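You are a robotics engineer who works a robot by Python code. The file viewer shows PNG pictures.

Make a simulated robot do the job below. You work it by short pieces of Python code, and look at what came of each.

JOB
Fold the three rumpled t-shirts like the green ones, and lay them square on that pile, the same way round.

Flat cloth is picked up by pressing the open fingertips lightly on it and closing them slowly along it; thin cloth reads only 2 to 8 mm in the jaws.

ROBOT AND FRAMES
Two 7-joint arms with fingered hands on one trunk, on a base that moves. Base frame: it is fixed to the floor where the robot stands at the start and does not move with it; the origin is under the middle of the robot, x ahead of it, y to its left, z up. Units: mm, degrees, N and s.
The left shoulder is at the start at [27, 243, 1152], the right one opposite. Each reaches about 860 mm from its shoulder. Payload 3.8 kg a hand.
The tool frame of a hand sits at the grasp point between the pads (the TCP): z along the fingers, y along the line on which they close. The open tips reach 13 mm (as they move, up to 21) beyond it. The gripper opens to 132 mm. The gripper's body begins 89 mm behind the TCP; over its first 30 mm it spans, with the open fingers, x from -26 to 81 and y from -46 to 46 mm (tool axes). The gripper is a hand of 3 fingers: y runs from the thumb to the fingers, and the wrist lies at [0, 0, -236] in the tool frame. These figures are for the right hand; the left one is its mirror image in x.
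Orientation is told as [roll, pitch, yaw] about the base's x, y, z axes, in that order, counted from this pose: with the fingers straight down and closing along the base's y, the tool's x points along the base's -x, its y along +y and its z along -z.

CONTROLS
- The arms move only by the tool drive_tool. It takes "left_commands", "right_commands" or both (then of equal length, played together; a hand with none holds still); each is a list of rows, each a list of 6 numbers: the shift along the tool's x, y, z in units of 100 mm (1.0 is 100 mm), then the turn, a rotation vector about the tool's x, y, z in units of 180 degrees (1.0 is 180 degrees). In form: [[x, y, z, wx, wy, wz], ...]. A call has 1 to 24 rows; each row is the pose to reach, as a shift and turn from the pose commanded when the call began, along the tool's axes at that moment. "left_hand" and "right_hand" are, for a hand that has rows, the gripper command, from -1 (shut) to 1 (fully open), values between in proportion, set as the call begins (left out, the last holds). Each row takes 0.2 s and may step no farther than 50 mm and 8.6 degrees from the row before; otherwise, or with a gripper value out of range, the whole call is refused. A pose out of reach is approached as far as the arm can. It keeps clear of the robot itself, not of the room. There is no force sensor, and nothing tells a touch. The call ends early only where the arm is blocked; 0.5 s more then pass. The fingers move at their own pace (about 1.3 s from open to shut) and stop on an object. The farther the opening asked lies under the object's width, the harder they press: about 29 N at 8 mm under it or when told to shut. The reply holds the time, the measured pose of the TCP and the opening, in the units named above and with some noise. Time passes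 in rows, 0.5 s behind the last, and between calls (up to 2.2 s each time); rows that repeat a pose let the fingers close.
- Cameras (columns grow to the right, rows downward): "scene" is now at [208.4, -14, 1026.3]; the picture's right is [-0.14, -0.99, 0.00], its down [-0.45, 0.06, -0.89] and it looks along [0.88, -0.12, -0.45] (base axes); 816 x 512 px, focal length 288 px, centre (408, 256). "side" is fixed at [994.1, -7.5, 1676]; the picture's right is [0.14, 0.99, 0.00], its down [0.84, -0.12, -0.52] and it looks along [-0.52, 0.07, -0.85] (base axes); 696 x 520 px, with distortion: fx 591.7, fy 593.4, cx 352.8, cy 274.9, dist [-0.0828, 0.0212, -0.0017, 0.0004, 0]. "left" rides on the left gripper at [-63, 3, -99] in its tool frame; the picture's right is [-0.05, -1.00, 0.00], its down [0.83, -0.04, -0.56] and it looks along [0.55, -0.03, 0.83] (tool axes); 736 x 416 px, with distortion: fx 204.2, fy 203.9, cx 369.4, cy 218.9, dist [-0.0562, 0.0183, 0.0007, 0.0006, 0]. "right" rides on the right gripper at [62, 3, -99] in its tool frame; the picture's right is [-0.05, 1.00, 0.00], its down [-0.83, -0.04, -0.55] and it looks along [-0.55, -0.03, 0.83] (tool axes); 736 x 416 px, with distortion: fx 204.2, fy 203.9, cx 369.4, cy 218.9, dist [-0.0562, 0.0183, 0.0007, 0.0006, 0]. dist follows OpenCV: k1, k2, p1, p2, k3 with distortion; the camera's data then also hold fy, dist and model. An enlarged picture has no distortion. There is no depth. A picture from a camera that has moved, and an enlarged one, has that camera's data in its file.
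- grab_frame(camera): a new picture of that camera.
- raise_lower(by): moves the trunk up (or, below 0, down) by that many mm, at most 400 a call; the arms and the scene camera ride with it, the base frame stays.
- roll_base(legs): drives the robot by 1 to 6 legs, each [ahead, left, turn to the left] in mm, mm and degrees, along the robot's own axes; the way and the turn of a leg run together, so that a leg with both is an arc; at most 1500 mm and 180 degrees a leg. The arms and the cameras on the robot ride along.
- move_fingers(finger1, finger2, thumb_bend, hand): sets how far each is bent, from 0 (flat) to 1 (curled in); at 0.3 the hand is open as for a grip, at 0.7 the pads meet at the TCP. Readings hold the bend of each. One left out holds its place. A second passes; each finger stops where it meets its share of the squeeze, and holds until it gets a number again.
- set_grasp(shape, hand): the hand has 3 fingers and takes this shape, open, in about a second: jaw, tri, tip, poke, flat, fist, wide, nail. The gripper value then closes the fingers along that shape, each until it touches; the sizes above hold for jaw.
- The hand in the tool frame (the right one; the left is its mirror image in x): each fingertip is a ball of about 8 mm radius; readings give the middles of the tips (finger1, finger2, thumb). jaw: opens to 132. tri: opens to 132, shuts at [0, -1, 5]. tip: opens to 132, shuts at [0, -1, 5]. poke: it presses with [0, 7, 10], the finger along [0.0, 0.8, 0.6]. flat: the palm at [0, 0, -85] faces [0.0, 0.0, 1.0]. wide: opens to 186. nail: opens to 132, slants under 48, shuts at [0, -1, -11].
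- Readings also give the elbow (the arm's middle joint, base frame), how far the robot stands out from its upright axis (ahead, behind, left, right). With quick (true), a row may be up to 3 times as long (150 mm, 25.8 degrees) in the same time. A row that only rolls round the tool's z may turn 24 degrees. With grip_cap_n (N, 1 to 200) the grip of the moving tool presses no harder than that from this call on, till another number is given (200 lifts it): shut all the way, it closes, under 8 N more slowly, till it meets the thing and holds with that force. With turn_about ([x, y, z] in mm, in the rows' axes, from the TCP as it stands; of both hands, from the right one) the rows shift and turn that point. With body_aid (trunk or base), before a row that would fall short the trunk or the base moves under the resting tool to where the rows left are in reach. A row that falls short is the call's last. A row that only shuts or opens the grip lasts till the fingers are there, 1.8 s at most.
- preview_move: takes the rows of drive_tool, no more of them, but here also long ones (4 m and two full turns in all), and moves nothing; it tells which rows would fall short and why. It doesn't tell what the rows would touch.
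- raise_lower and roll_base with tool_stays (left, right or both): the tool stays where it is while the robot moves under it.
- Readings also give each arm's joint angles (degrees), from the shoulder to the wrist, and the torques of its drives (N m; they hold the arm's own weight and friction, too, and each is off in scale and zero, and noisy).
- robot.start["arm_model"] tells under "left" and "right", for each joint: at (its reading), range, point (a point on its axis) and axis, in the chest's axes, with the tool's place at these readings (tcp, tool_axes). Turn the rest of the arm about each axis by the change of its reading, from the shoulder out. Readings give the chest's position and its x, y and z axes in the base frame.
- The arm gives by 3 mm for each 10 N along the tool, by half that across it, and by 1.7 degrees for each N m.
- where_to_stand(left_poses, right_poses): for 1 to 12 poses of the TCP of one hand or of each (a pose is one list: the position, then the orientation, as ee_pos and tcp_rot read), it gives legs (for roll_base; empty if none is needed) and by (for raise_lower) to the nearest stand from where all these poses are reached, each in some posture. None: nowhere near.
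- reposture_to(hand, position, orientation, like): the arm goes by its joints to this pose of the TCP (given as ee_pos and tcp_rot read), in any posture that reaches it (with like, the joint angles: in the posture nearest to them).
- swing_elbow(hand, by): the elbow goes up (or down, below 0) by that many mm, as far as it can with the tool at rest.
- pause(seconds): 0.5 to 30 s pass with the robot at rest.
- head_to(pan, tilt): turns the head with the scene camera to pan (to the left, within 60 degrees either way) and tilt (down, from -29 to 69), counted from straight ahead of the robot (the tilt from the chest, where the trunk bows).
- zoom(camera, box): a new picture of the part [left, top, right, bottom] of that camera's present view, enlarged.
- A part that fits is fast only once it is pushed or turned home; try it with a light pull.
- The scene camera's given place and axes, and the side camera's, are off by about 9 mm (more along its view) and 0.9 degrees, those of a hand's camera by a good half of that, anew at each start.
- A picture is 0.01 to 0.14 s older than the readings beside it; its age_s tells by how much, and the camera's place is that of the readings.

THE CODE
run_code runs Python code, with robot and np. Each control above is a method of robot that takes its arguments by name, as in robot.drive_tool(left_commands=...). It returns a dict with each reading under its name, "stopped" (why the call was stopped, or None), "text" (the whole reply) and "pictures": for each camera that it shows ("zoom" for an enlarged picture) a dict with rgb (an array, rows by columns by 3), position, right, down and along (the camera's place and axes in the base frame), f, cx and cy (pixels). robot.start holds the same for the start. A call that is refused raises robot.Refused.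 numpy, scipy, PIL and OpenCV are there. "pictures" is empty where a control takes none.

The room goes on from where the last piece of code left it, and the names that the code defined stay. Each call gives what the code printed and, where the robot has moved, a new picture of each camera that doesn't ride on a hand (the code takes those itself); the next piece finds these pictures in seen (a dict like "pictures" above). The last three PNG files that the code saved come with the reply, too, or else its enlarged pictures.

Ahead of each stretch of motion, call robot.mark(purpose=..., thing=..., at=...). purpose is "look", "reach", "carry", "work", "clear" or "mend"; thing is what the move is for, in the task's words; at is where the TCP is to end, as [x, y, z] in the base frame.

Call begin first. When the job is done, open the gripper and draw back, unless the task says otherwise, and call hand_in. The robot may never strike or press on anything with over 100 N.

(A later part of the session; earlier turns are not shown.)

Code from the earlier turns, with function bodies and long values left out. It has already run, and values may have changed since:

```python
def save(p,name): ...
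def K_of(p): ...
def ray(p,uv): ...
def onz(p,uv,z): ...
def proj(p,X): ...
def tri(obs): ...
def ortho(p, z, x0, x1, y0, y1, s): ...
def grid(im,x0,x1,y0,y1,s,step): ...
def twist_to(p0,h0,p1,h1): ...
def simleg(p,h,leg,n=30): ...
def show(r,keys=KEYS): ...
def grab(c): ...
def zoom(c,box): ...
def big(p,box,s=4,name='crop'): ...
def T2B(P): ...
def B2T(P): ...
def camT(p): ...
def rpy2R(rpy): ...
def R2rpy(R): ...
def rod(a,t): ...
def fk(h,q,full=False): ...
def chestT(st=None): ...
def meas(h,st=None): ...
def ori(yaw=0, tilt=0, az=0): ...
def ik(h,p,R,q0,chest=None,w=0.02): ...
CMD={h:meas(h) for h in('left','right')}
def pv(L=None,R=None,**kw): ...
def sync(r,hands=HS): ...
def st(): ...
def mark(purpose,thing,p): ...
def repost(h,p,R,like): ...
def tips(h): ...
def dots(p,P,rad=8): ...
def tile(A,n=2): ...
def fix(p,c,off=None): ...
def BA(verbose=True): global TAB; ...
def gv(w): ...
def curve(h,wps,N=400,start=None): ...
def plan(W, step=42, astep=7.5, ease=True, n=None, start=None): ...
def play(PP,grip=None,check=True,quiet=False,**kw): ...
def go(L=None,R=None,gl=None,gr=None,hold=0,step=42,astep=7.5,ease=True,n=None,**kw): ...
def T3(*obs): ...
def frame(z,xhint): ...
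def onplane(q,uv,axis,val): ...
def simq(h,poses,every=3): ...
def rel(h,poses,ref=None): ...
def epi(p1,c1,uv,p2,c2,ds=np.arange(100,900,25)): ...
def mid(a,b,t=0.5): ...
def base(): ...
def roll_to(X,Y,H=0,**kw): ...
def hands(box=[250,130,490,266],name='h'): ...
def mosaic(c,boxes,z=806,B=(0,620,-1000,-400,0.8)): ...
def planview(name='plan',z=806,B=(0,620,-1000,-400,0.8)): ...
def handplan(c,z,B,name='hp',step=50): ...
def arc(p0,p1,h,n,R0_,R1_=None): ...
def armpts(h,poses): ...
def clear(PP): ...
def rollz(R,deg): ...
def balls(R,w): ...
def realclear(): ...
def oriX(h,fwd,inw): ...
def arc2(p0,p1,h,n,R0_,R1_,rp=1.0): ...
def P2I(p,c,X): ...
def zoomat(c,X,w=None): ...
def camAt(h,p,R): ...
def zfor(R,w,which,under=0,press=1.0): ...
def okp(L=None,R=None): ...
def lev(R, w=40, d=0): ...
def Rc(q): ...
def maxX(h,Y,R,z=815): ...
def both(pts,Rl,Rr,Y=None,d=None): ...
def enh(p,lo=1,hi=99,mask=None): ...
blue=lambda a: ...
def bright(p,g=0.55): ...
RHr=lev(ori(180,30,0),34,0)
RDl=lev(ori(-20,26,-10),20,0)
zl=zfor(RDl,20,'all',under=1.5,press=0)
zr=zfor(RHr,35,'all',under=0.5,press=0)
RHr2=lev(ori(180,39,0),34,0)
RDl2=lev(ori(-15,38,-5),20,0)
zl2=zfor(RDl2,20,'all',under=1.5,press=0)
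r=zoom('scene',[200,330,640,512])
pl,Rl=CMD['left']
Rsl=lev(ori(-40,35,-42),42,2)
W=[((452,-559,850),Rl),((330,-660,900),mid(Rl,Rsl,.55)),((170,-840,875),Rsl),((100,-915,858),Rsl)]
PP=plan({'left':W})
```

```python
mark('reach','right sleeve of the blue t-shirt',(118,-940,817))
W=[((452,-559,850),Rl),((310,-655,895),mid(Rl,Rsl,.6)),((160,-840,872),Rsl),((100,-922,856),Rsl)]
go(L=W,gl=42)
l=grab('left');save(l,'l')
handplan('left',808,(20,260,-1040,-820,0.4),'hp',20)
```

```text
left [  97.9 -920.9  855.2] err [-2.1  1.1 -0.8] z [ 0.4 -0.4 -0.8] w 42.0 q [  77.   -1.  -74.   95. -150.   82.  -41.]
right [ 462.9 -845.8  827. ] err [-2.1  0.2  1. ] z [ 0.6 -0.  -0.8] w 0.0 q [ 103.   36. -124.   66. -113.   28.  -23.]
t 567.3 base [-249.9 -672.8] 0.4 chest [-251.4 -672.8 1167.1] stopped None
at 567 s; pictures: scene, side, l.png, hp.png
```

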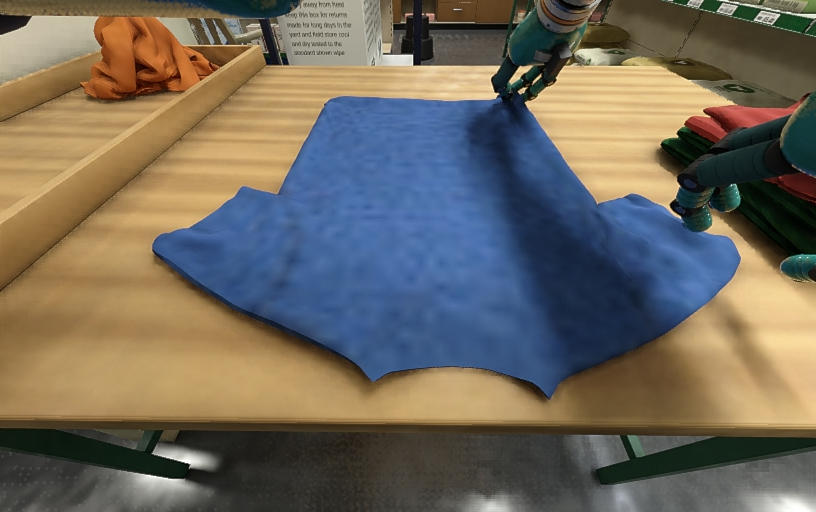

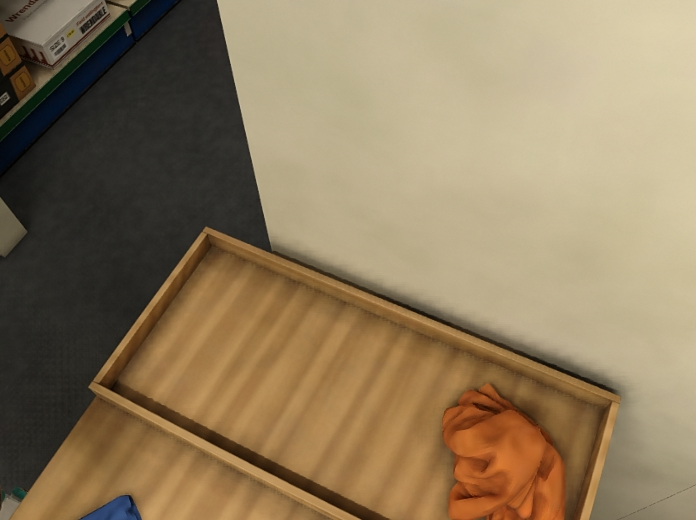

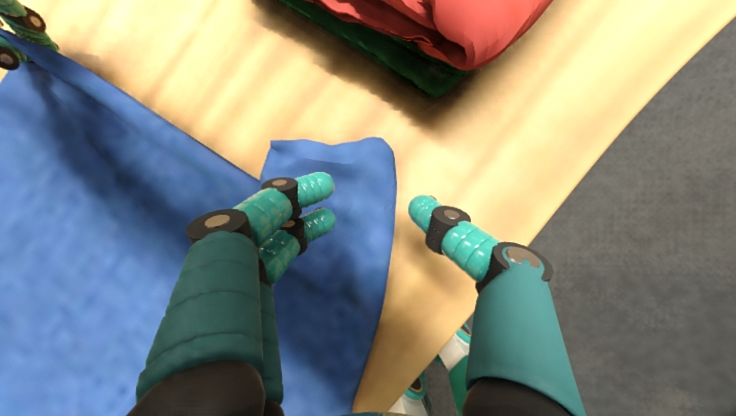

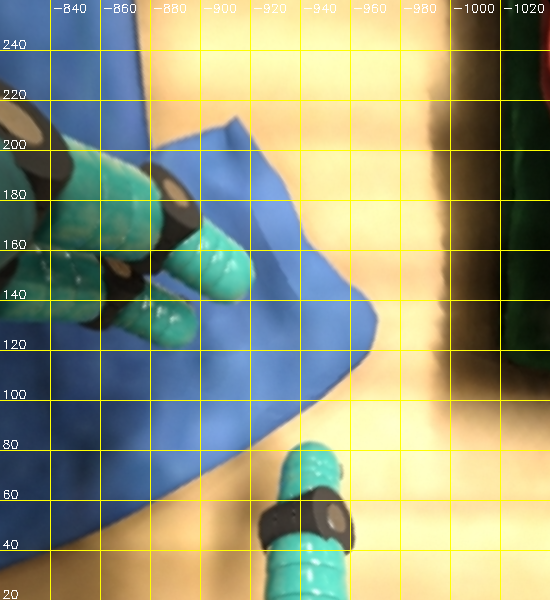

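```python
zs_=zfor(Rsl,42,'t',press=0)
go(L=[((110,-935,835),Rsl),((112,-937,zs_),Rsl)],step=22,quiet=True)
go(L=[((119,-929,zfor(Rsl,0,'all',press=0)),Rsl)],gl=0,n=3,hold=3,grip_cap_n=7,quiet=True)
Rsl2=lev(ori(-15,24,-15),42,2);RHr3=lev(ori(185,42,12),34,0)
mark('work','blue t-shirt',(122,-668,838))
go(L=[((120,-900,868),mid(Rsl,Rsl2,.15)),((121,-860,905),mid(Rsl,Rsl2,.3))],R=[((465,-838,838),mid(RHr2,RHr3,.15)),((465,-824,850),mid(RHr2,RHr3,.3))],gl=0,gr=0,step=26,grip_cap_n=12)
hands()
print(realclear())
```

```text
left [ 120.4 -861.5  904.7] err [-0.6 -1.5 -0.3] z [ 0.4 -0.3 -0.8] w 0.0 q [  79.    6.  -67.  104. -143.   93.  -38.]
right [ 464.7 -823.   851.5] err [-0.3  1.   1.5] z [ 0.6  0.  -0.8] w 0.0 q [ 106.   36. -124.   68. -112.   27.  -24.]
t 572.4 base [-249.9 -672.8] 0.4 chest [-251.9 -673.1 1168.1] stopped None
197.49468857531485
at 574 s; pictures: scene, side, h.png
```

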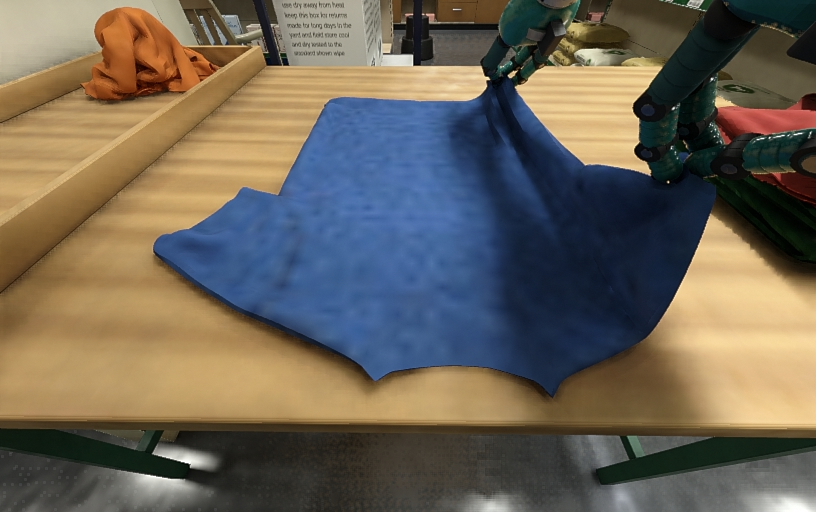

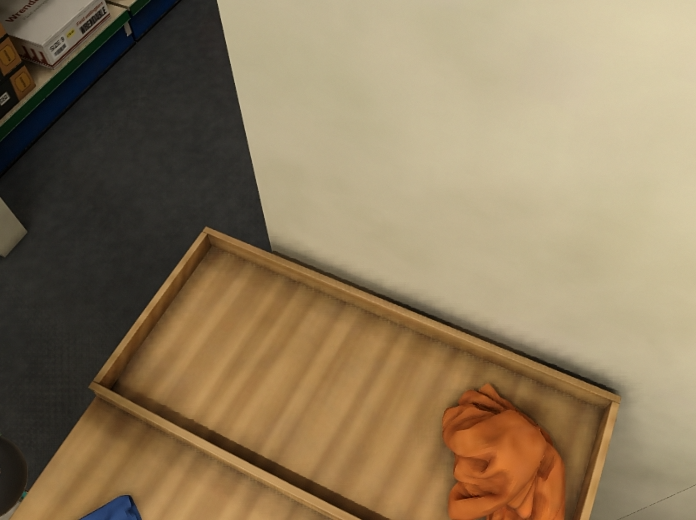

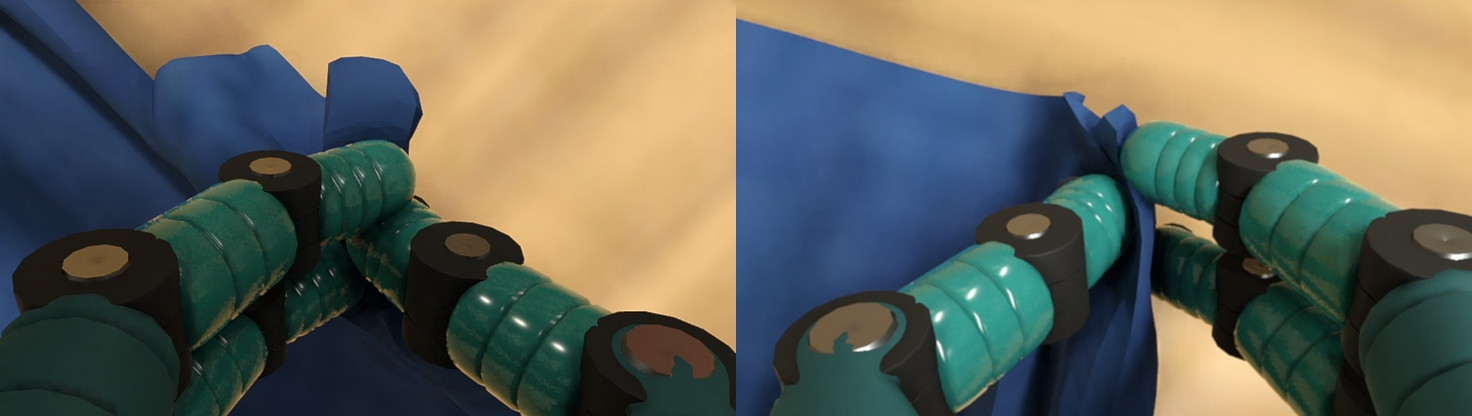

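```python
go(L=[((122,-805,928),mid(Rsl,Rsl2,.5)),((122,-735,888),mid(Rsl,Rsl2,.8)),((122,-678,836),Rsl2)],R=[((465,-803,857),mid(RHr2,RHr3,.5)),((465,-780,848),mid(RHr2,RHr3,.8)),((465,-760,830),RHr3)],step=28)
planview(B=(-60,560,-1000,-350,0.9))
a=handplan('right',810,(300,540,-880,-600,0.5),None,25)
b=handplan('left',810,(0,340,-850,-570,0.5),None,25)
save({'rgb':np.vstack([a,b])},'a')
```

```text
left [ 120.9 -680.2  836.3] err [-1.1 -2.2  0.3] z [ 0.4 -0.1 -0.9] w 0.0 q [  70.   30.  -73.  123. -140.   95.  -23.]
right [ 464.3 -760.2  830. ] err [-0.7 -0.2  0. ] z [ 0.7  0.1 -0.7] w 0.0 q [ 103.   30. -122.   63. -118.   23.  -24.]
t 577.9 base [-249.9 -672.8] 0.4 chest [-252.1 -673.  1168.2] stopped None
at 581 s; pictures: scene, side, plan.png, a.png
```

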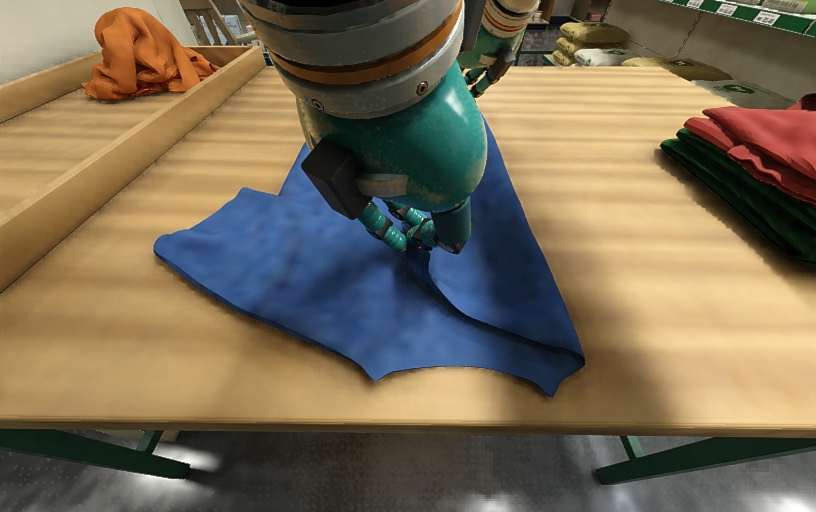

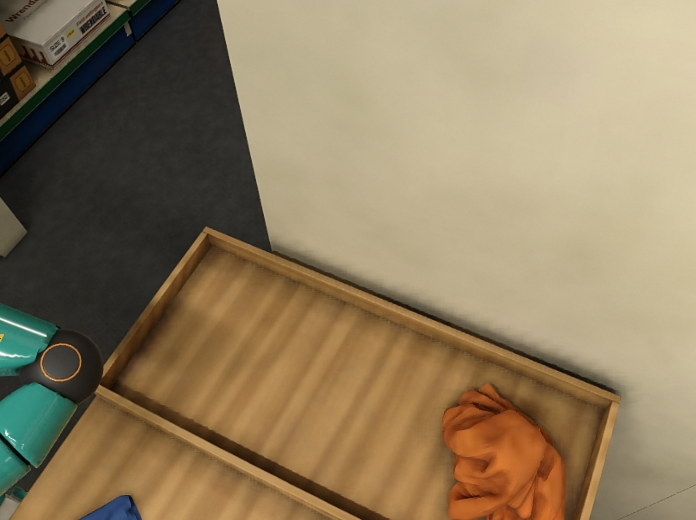

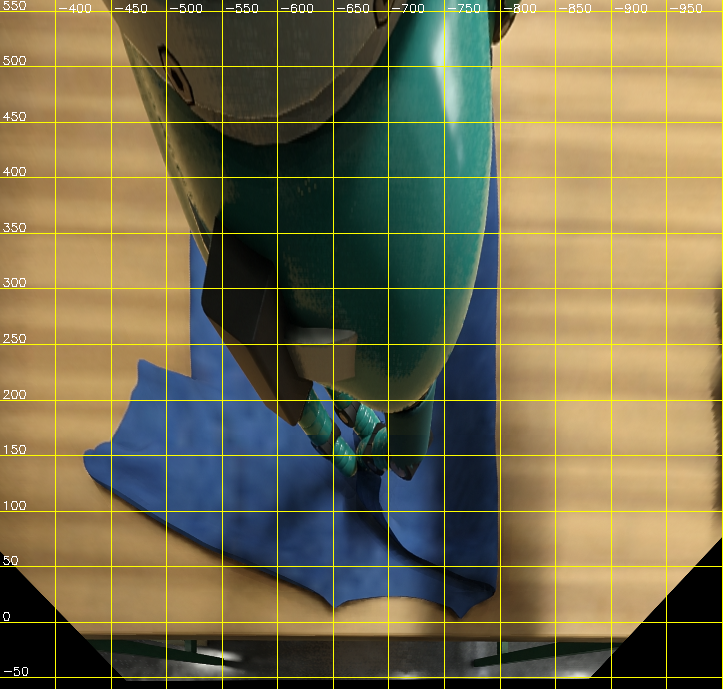

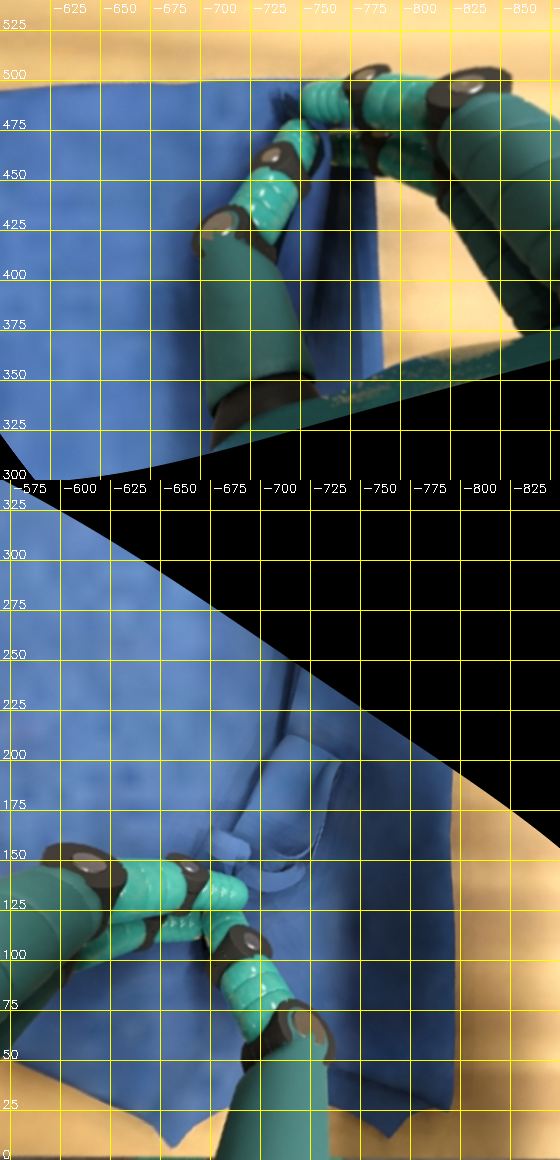

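```python
pl,Rl=CMD['left'];pr,Rr=CMD['right']
mark('clear','blue t-shirt',pl+[0,20,55])
go(L=[(pl+[0,8,-1],Rl)],R=[(pr+[0,6,1],Rr)],gl=36,gr=30,n=1,hold=2,quiet=True)
go(L=[(pl+[0,28,18],Rl),(pl+[15,60,58],Rl)],R=[(pr+[-2,18,20],Rr),(pr+[-22,15,58],Rr)],step=25)
l=grab('left');r_=grab('right')
save({'rgb':np.vstack([l['rgb'],r_['rgb']])},'lr')
planview(B=(-60,560,-1000,-350,0.9))
```

```text
left [ 136.2 -617.4  893.8] err [-0.8  0.6 -0.2] z [ 0.4 -0.1 -0.9] w 35.0 q [  72.   43.  -65.  132. -130.   96.  -27.]
right [ 443.8 -745.5  891. ] err [ 0.8 -0.5  3. ] z [ 0.7  0.1 -0.7] w 30.5 q [ 111.   34. -122.   76. -118.   29.  -20.]
t 584.7 base [-249.9 -672.8] 0.4 chest [-251.8 -672.9 1167.8] stopped None
at 585 s; pictures: scene, side, lr.png, plan.png
```

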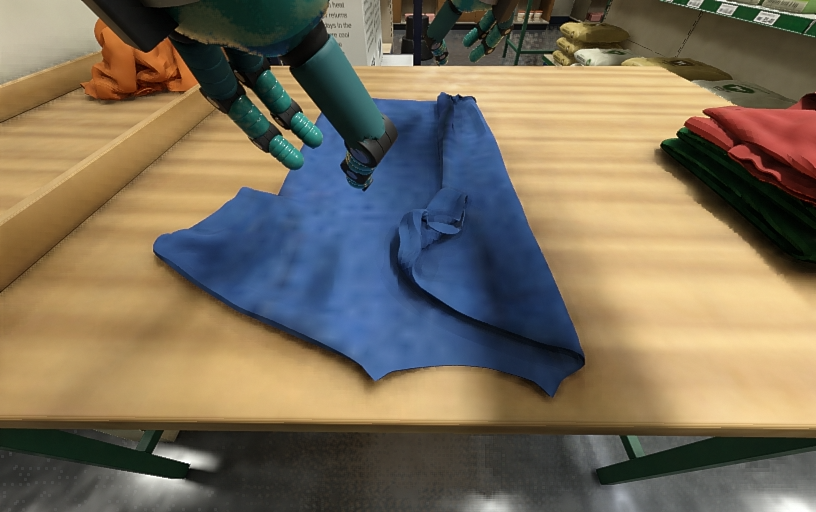

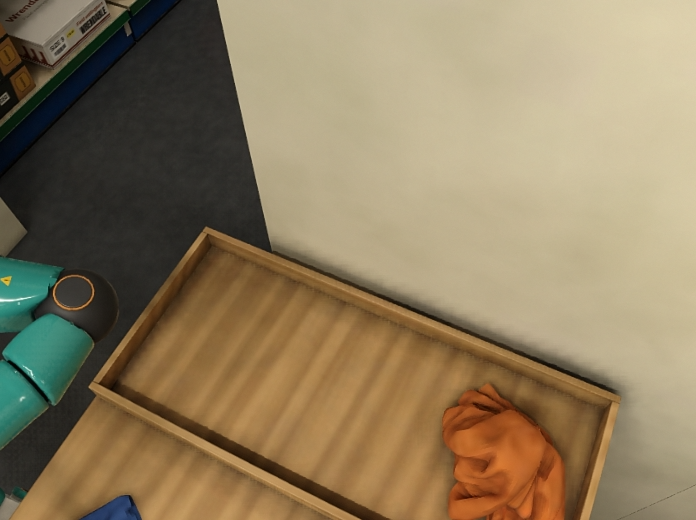

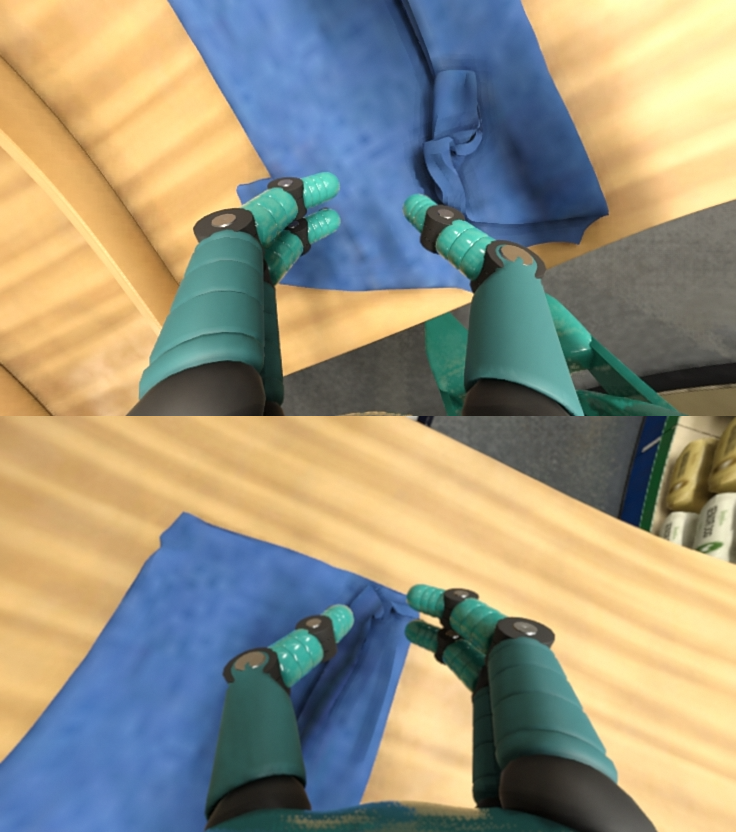

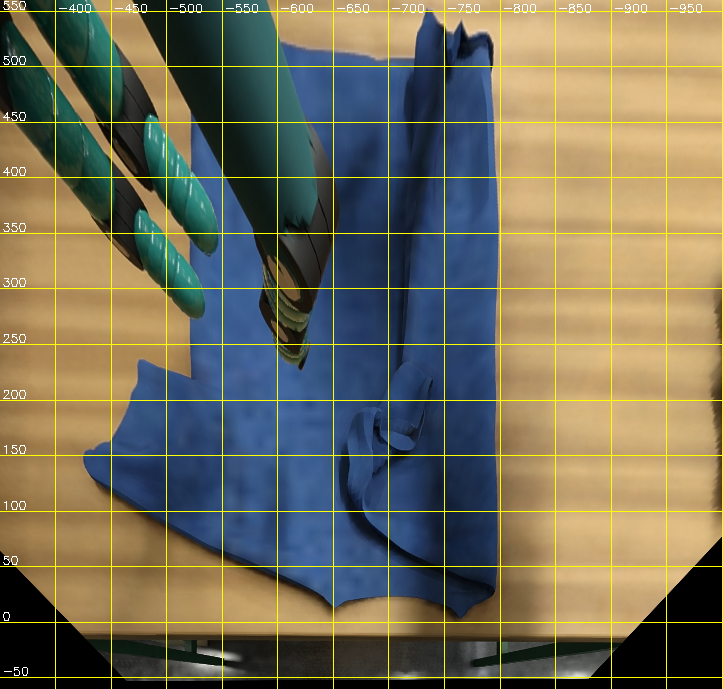

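```python
Rhl=lev(ori(0,37,0),34,0);Rsr=lev(ori(218,35,40),42,2)
pl,Rl=CMD['left'];pr,Rr=CMD['right']
Ls=[((215,-565,910),mid(Rl,Rhl,.35)),((340,-535,900),mid(Rl,Rhl,.8)),((425,-535,878),Rhl),((458,-540,858),Rhl)]
Rs=[((385,-745,900),mid(Rr,Rsr,.2)),((265,-705,900),mid(Rr,Rsr,.55)),((160,-585,876),Rsr),((108,-482,856),Rsr)]
PP=plan({'left':Ls,'right':Rs});clear(PP)
mark('reach','left side of the blue t-shirt',(473,-548,817))
play(PP,{'left':35,'right':42})
a=handplan('left',807,(400,560,-640,-460,0.35),None,20)
b=handplan('right',808,(40,260,-580,-380,0.4),None,20)
save({'rgb':a},'a');save({'rgb':b},'b')
```

```text
arm axis distance [201, 201, 201, 174, 157, 161, 155, 145, 145, 148, 148, 143, 134, 127]
left [ 456.1 -541.9  857.9] err [-1.9 -1.9 -0.1] z [ 0.6  0.  -0.8] w 34.1 q [  77.   34.  -62.   67. -137.   61.  -51.]
right [ 108.2 -479.9  859. ] err [0.2 2.1 3. ] z [ 0.5  0.4 -0.8] w 42.0 q [ 116.    8. -106.  105. -132.   55.   -2.]
t 588.1 base [-249.9 -672.8] 0.4 chest [-251.7 -673.  1167.9] stopped None
at 588 s; pictures: scene, side, a.png, b.png
```

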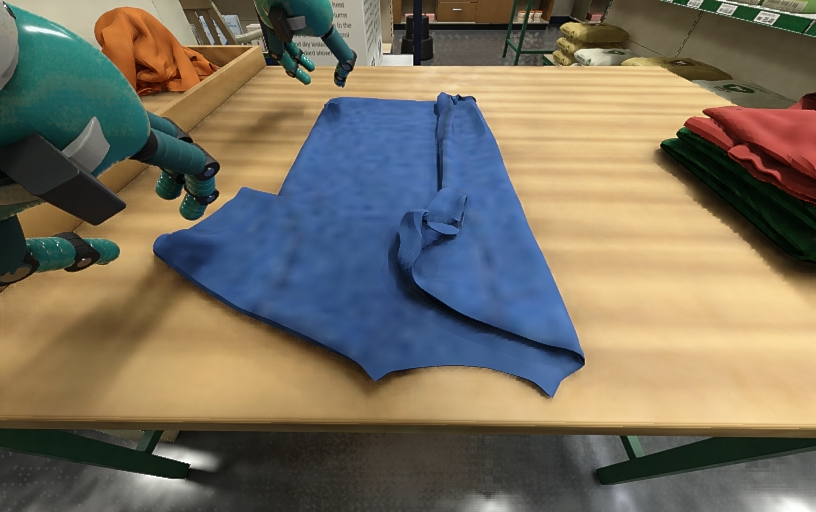

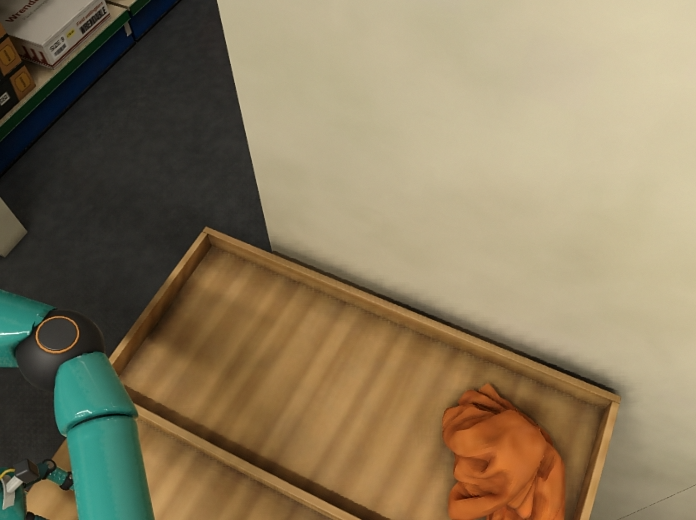

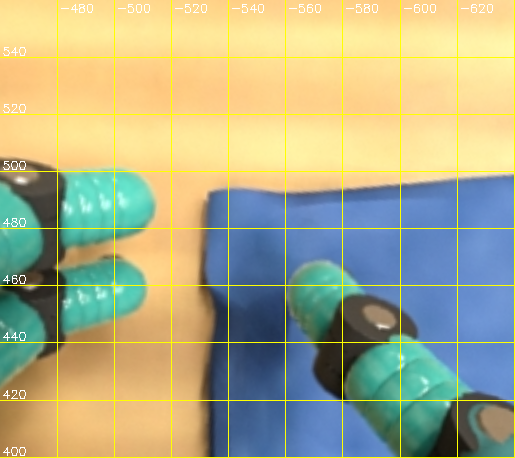

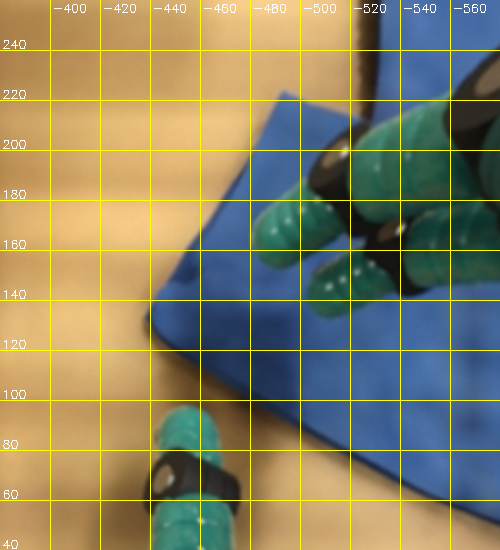

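```python
zl=zfor(Rhl,35,'all',under=0.5,press=0);zr=zfor(Rsr,42,'t',press=0)
go(L=[((466,-548,838),Rhl),((469,-550,zl),Rhl)],R=[((120,-476,836),Rsr),((124,-474,zr),Rsr)],step=22,quiet=True)
go(L=[((469,-559,zfor(Rhl,0,'all',press=0)),Rhl)],R=[((130,-481,zfor(Rsr,0,'all',press=0)),Rsr)],gl=0,gr=0,n=3,hold=3,grip_cap_n=7,quiet=True)
Rsr2=lev(ori(195,24,15),42,2);Rhl3=lev(ori(-5,42,-12),34,0)
mark('work','blue t-shirt',(132,-720,842))
go(L=[((469,-567,836),mid(Rhl,Rhl3,.15)),((469,-581,850),mid(Rhl,Rhl3,.3))],R=[((131,-508,866),mid(Rsr,Rsr2,.15)),((132,-545,900),mid(Rsr,Rsr2,.3))],gl=0,gr=0,step=26,grip_cap_n=12)
hands()
print(realclear())
```

```text
left [ 467.5 -583.   849.3] err [-1.5 -2.  -0.7] z [ 0.6 -0.  -0.8] w 0.1 q [  79.   28.  -64.   60. -138.   57.  -53.]
right [ 131.4 -544.4  901. ] err [-0.6  0.6  1. ] z [ 0.4  0.3 -0.8] w 0.1 q [ 120.   20. -105.  114. -124.   56.   -2.]
t 593.6 base [-249.9 -672.8] 0.4 chest [-252.9 -672.6 1168.5] stopped None
163.72338766917267
at 594 s; pictures: scene, side, h.png
```

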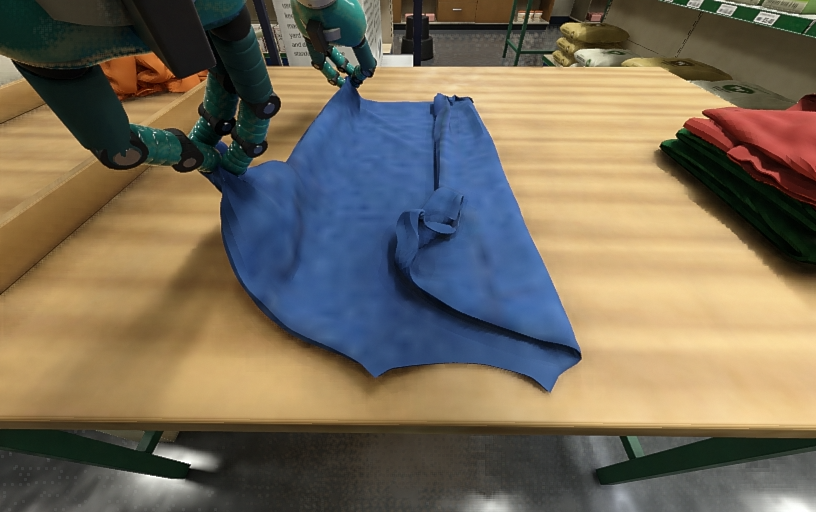

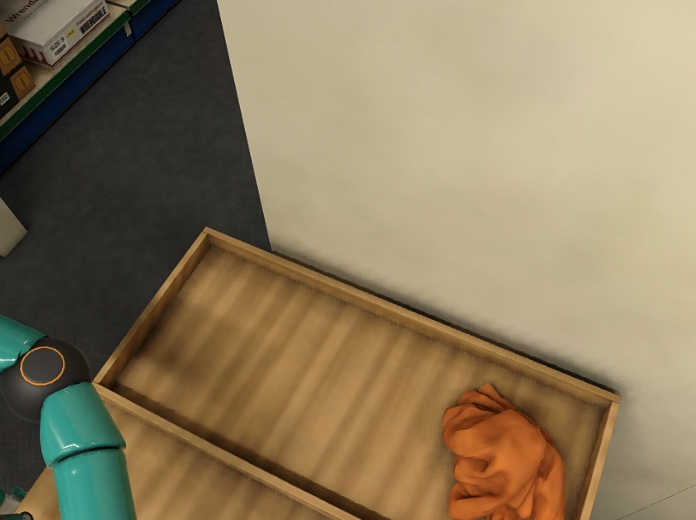

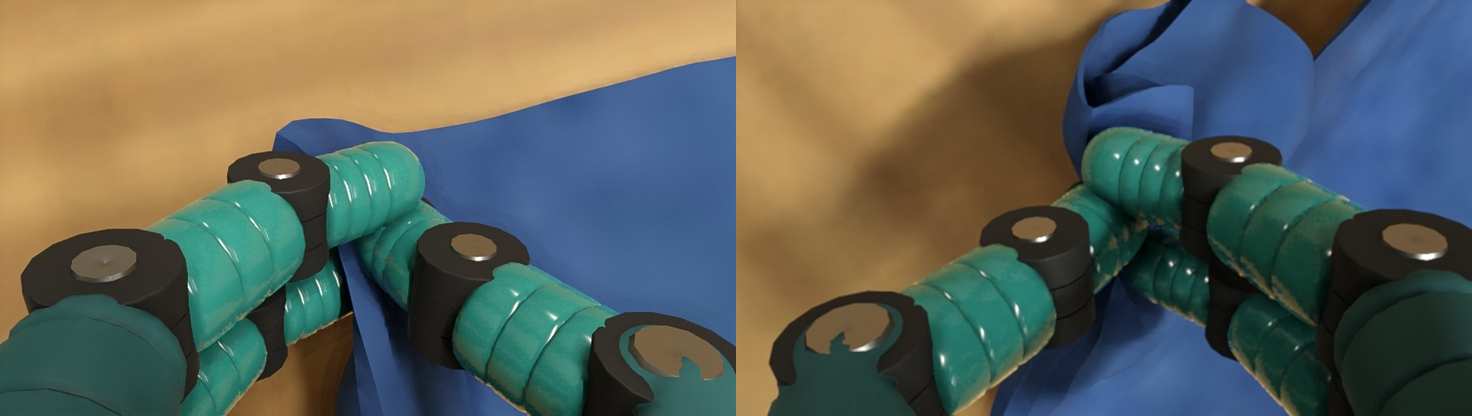

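```python
go(L=[((469,-600,857),mid(Rhl,Rhl3,.5)),((469,-622,848),mid(Rhl,Rhl3,.8)),((469,-640,830),Rhl3)],R=[((132,-598,924),mid(Rsr,Rsr2,.5)),((132,-665,892),mid(Rsr,Rsr2,.8)),((132,-720,848),Rsr2)],step=28)
planview(B=(-60,560,-1000,-350,0.9))
a=handplan('left',810,(300,540,-830,-550,0.5),None,25)
b=handplan('right',815,(0,340,-830,-550,0.5),None,25)
save({'rgb':np.vstack([a,b])},'a')
```

```text
left [ 467.8 -640.1  830.5] err [-1.2 -0.1  0.5] z [ 0.7 -0.1 -0.7] w 0.1 q [  78.   23.  -66.   55. -140.   49.  -55.]
right [ 131.3 -718.6  849.5] err [-0.7  1.4  1.5] z [ 0.4  0.1 -0.9] w 0.1 q [ 113.   39. -115.  129. -130.   59.    7.]
t 596.2 base [-249.9 -672.8] 0.4 chest [-252.8 -672.5 1168.2] stopped None
at 600 s; pictures: scene, side, plan.png, a.png
```

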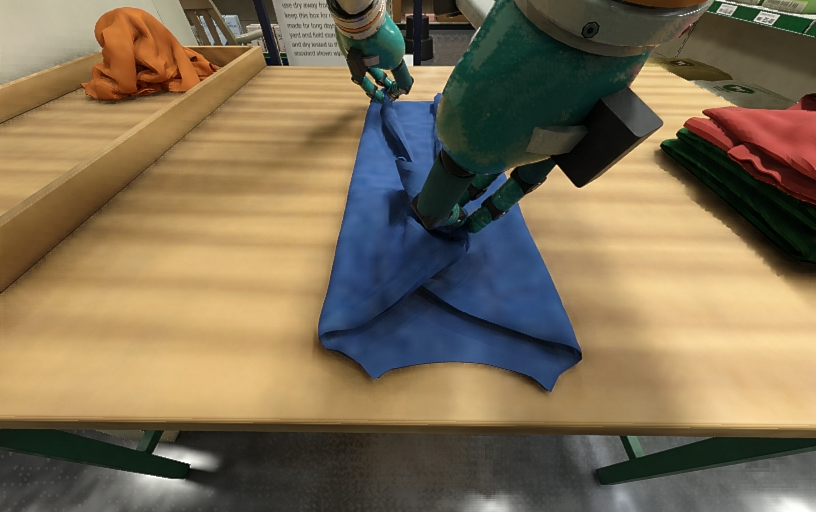

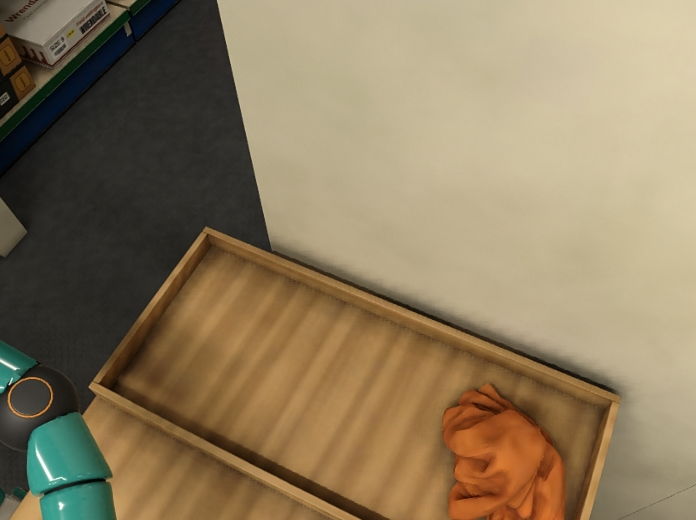

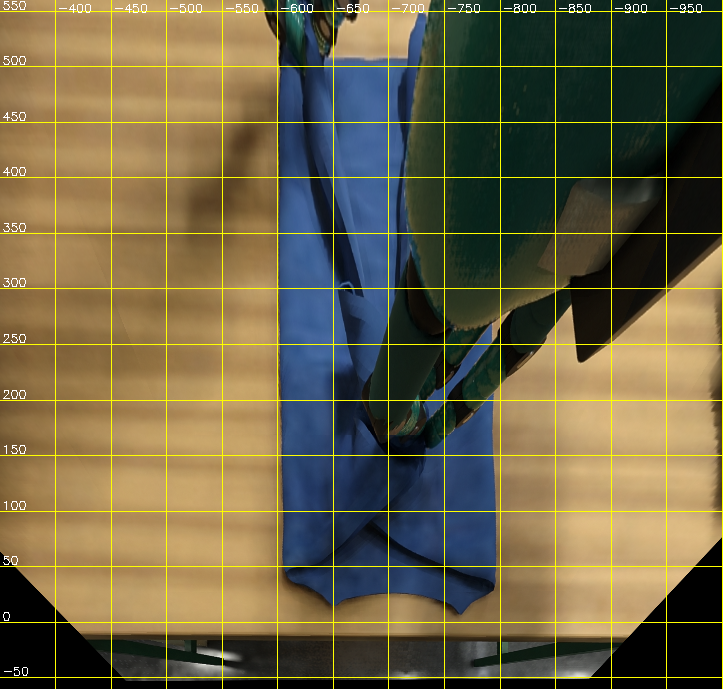

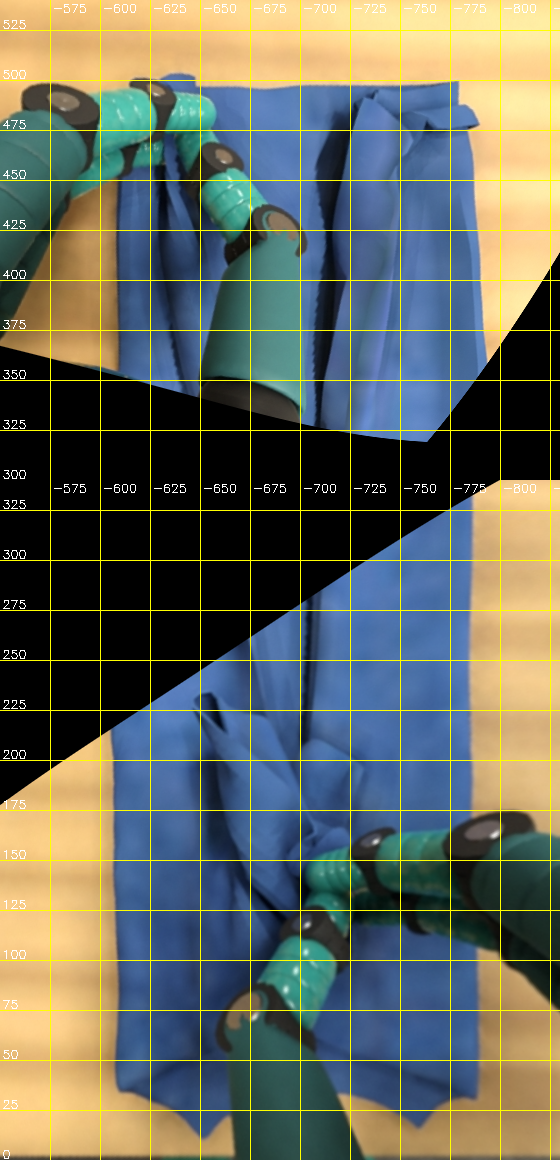

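```python
pl,Rl=CMD['left'];pr,Rr=CMD['right']
mark('clear','blue t-shirt',pr+[15,-60,55])
go(L=[(pl+[0,-7,1],Rl)],R=[(pr+[0,-8,-1],Rr)],gl=30,gr=36,n=1,hold=2,quiet=True)
go(L=[(pl+[-2,-26,14],Rl),(pl+[-22,-25,58],Rl)],R=[(pr+[0,-32,14],Rr),(pr+[15,-60,56],Rr)],step=25)
l=grab('left');r_=grab('right')
save({'rgb':np.vstack([l['rgb'],r_['rgb']])},'lr')
z=zoom('scene',[290,70,610,400]);save(bright(z,.75),'z')
```

```text
left [ 444.6 -665.1  887.2] err [-2.4 -0.1 -0.8] z [ 0.7 -0.1 -0.7] w 29.6 q [  81.   25.  -63.   67. -141.   60.  -51.]
right [ 146.2 -779.9  906.9] err [-0.8  0.1  2.9] z [ 0.4  0.1 -0.9] w 36.2 q [ 121.   54. -119.  136. -124.   53.   -4.]
t 604.0 base [-249.9 -672.8] 0.4 chest [-252.6 -672.7 1168.2] stopped None
at 604 s; pictures: scene, side, lr.png, z.png
```

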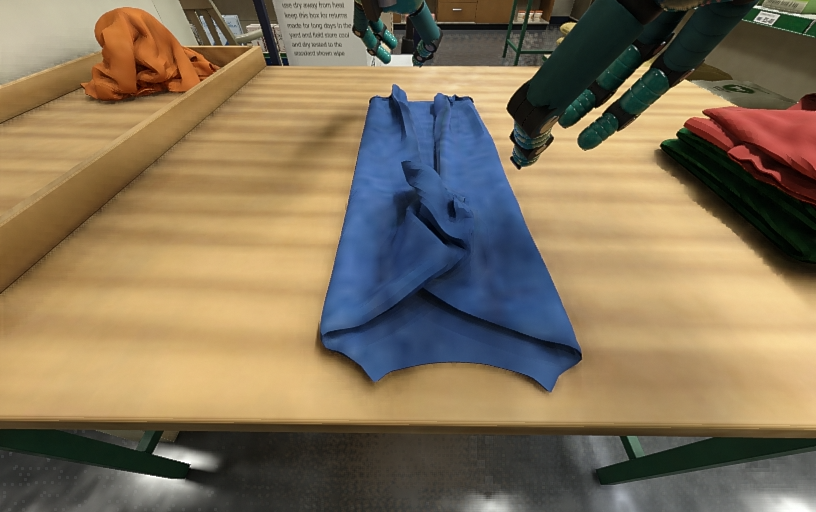

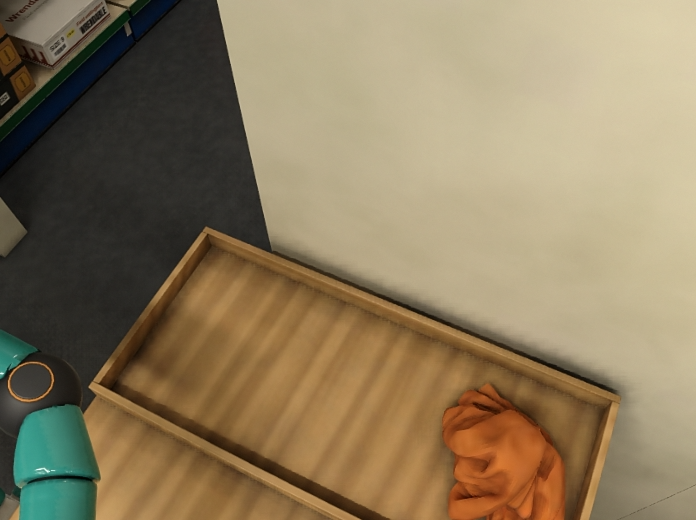

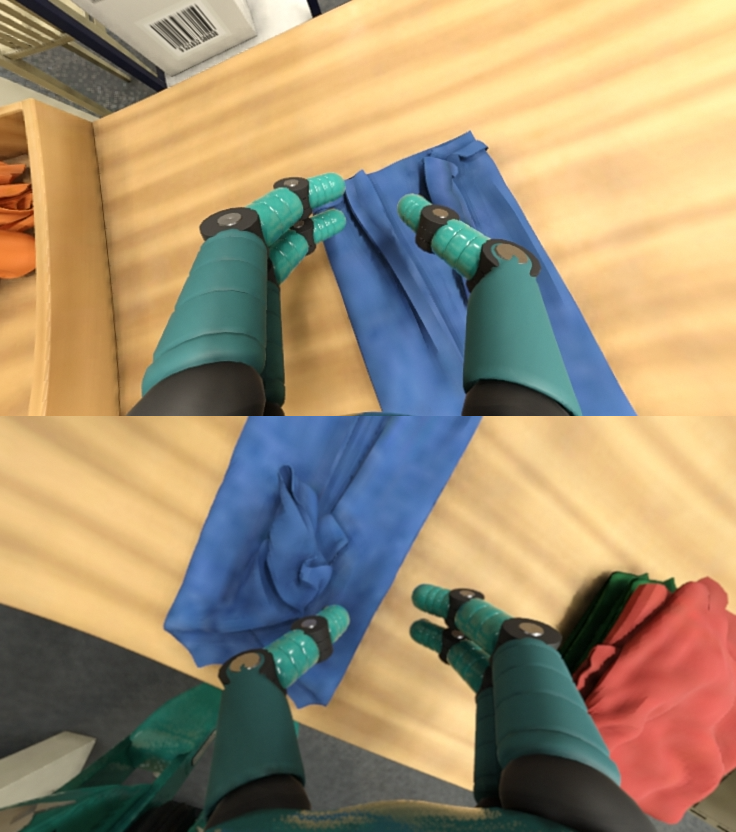

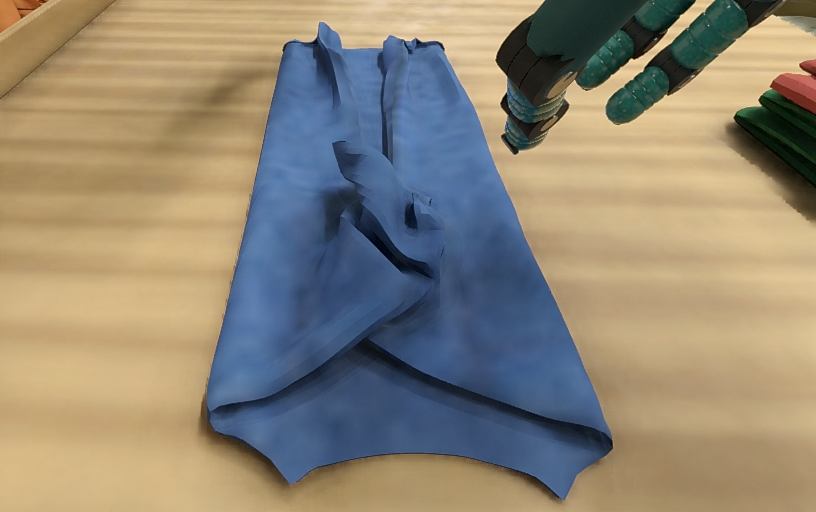

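```python
mark('reach','hem of the blue t-shirt',(479,-628,815))
roll_to(-148,-697,0)
RXl=oriX('left',0,7);RXr=oriX('right',0,7)
pl,Rl=CMD['left'];pr,Rr=CMD['right']
Ls=[((500,-655,900),mid(Rl,RXl,.55)),((462,-630,882),RXl),((466,-628,858),RXl)]
Rs=[((345,-800,905),mid(Rr,RXr,.6)),((435,-775,882),RXr),((466,-764,858),RXr)]
PP=plan({'left':Ls,'right':Rs},astep=8.2);clear(PP)
play(PP,{'left':38,'right':38})
a=handplan('left',810,(400,560,-720,-560,0.3),None,20)
b=handplan('right',810,(400,560,-840,-680,0.3),None,20)
save({'rgb':np.hstack([a,b])},'a')
hands([230,90,510,300])
```

```text
[]
left [ 545.4 -695.1  888. ] err [0. 0. 0.] z [ 0.7 -0.1 -0.7] w 29.6 q [  81.   25.  -63.   67. -141.   60.  -51.]
right [ 244.4 -807.1  906.2] err [0. 0. 0.] z [ 0.4  0.1 -0.9] w 36.2 q [ 121.   55. -119.  136. -124.   52.   -4.]
t 605.8 base [-150.7 -696.4] -0.1 chest [-150.6 -697.7 1167.8] stopped None
arm axis distance [182, 174, 170, 169, 170, 172, 177, 181, 174, 170, 170, 172, 175, 169, 160, 151, 141, 135]
left [ 467.  -628.8  858.7] err [ 1.  -0.8  0.7] z [ 0.  -0.1 -1. ] w 37.4 q [  79.   17.  -34.   44. -127.   94.   31.]
right [ 466.9 -764.1  857.6] err [ 0.9 -0.1 -0.4] z [ 0.   0.1 -1. ] w 38.1 q [ 100.   24. -101.   42.  -62.   68.   32.]
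t 610.0 base [-150.5 -696.6] -0.1 chest [-151.8 -696.9 1170. ] stopped None
at 610 s; pictures: scene, side, a.png, h.png
```

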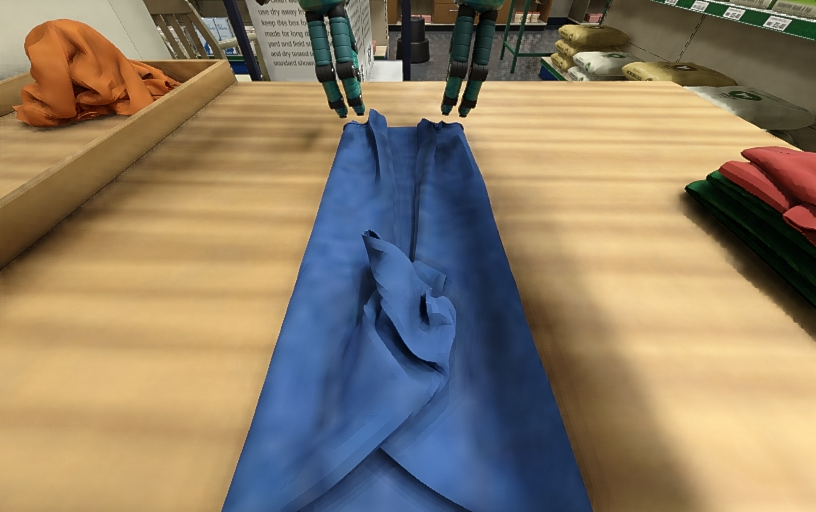

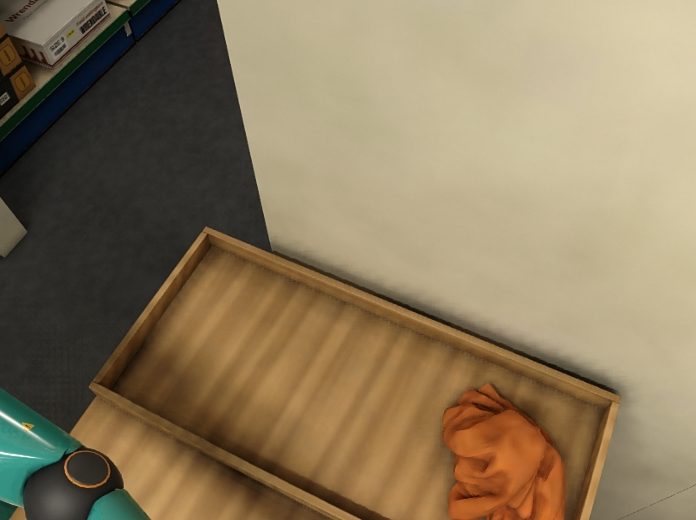

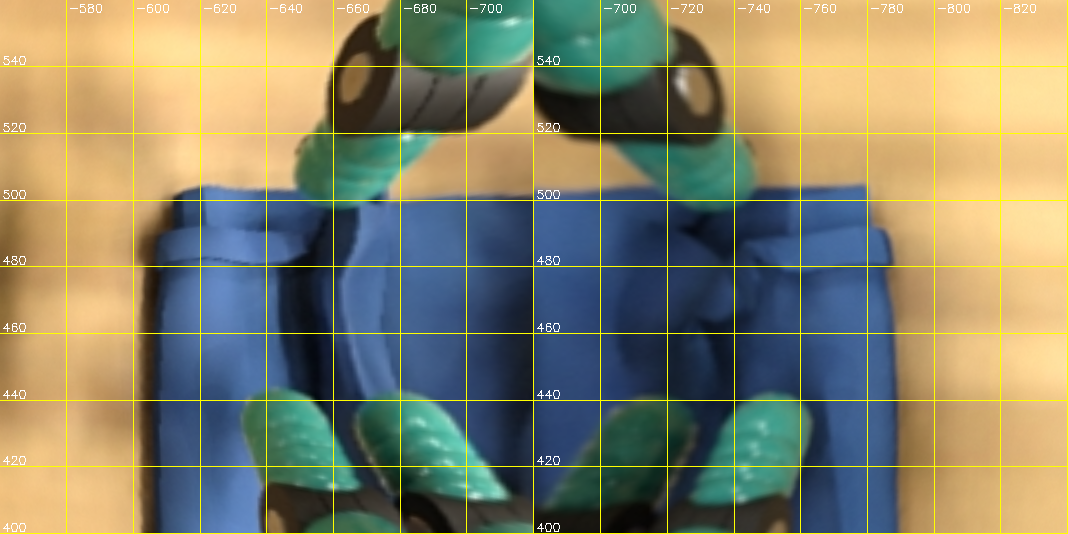

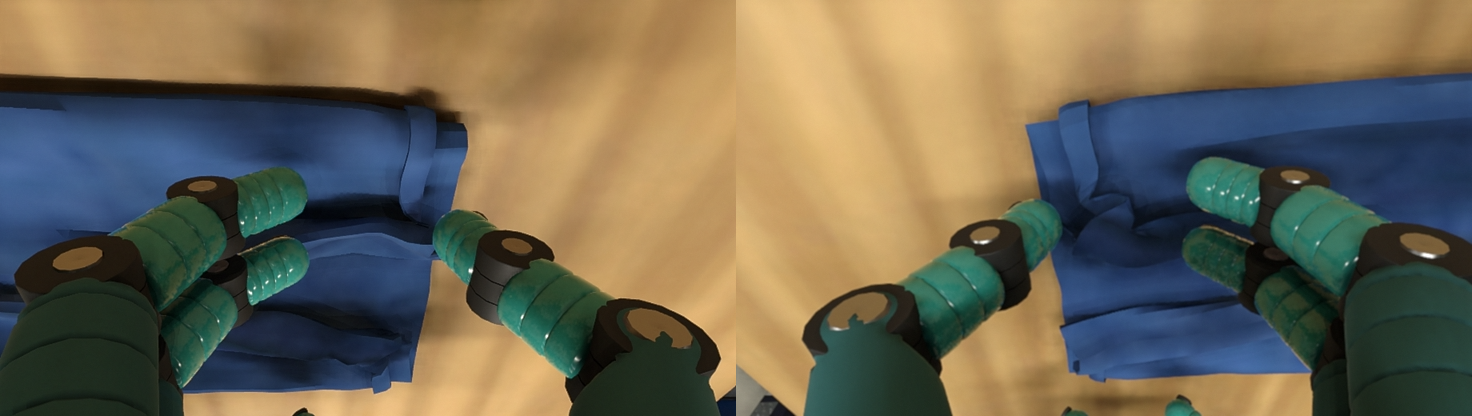

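```python
for fw in (0,1,2,3):
    RXl=oriX('left',fw,7);RXr=oriX('right',fw,7)
    ok=okp([((486,-629,813),RXl)],[((486,-763,813),RXr)]);print(fw,ok)
    if ok: break
go(L=[((482,-629,836),RXl),((485,-629,814),RXl)],R=[((482,-763,836),RXr),((485,-763,814),RXr)],step=18)
go(L=[((473,-629,814),RXl)],R=[((473,-763,814),RXr)],gl=0,gr=0,n=3,hold=3,grip_cap_n=7,quiet=True)
hands(name='h0')
mark('work','blue t-shirt',(45,-629,840))
go(L=[((466,-629,838),RXl),((446,-629,866),RXl)],R=[((466,-763,838),RXr),((446,-763,866),RXr)],gl=0,gr=0,step=13,grip_cap_n=12)
hands()
z=zoom('scene',[300,40,520,178]);save(bright(z,.75),'z')
```

```text
0 False
1 True
left [ 483.5 -629.1  818.2] err [-1.5 -0.1  4.2] z [ 0.  -0.1 -1. ] w 38.1 q [  84.   11.  -35.   24. -127.   83.   22.]
right [ 484.9 -762.1  816.2] err [-0.1  0.9  2.2] z [ 0.   0.1 -1. ] w 38.6 q [  95.   11. -101.   15.  -59.   72.   19.]
t 611.2 base [-150.5 -696.5] -0.1 chest [-153.3 -698.3 1169.9] stopped None
left [ 447.  -628.2  865.5] err [ 1.   0.8 -0.5] z [ 0.  -0.1 -1. ] w 0.0 q [  75.   20.  -33.   56. -128.   98.   36.]
right [ 448.9 -762.4  864. ] err [ 2.9  0.6 -2. ] z [ 0.   0.1 -1. ] w 0.0 q [ 104.   30. -104.   56.  -62.   63.   40.]
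t 616.3 base [-150.4 -696.5] -0.1 chest [-151.4 -697.7 1168.8] stopped None
at 617 s; pictures: scene, side, h0.png, h.png, z.png
```

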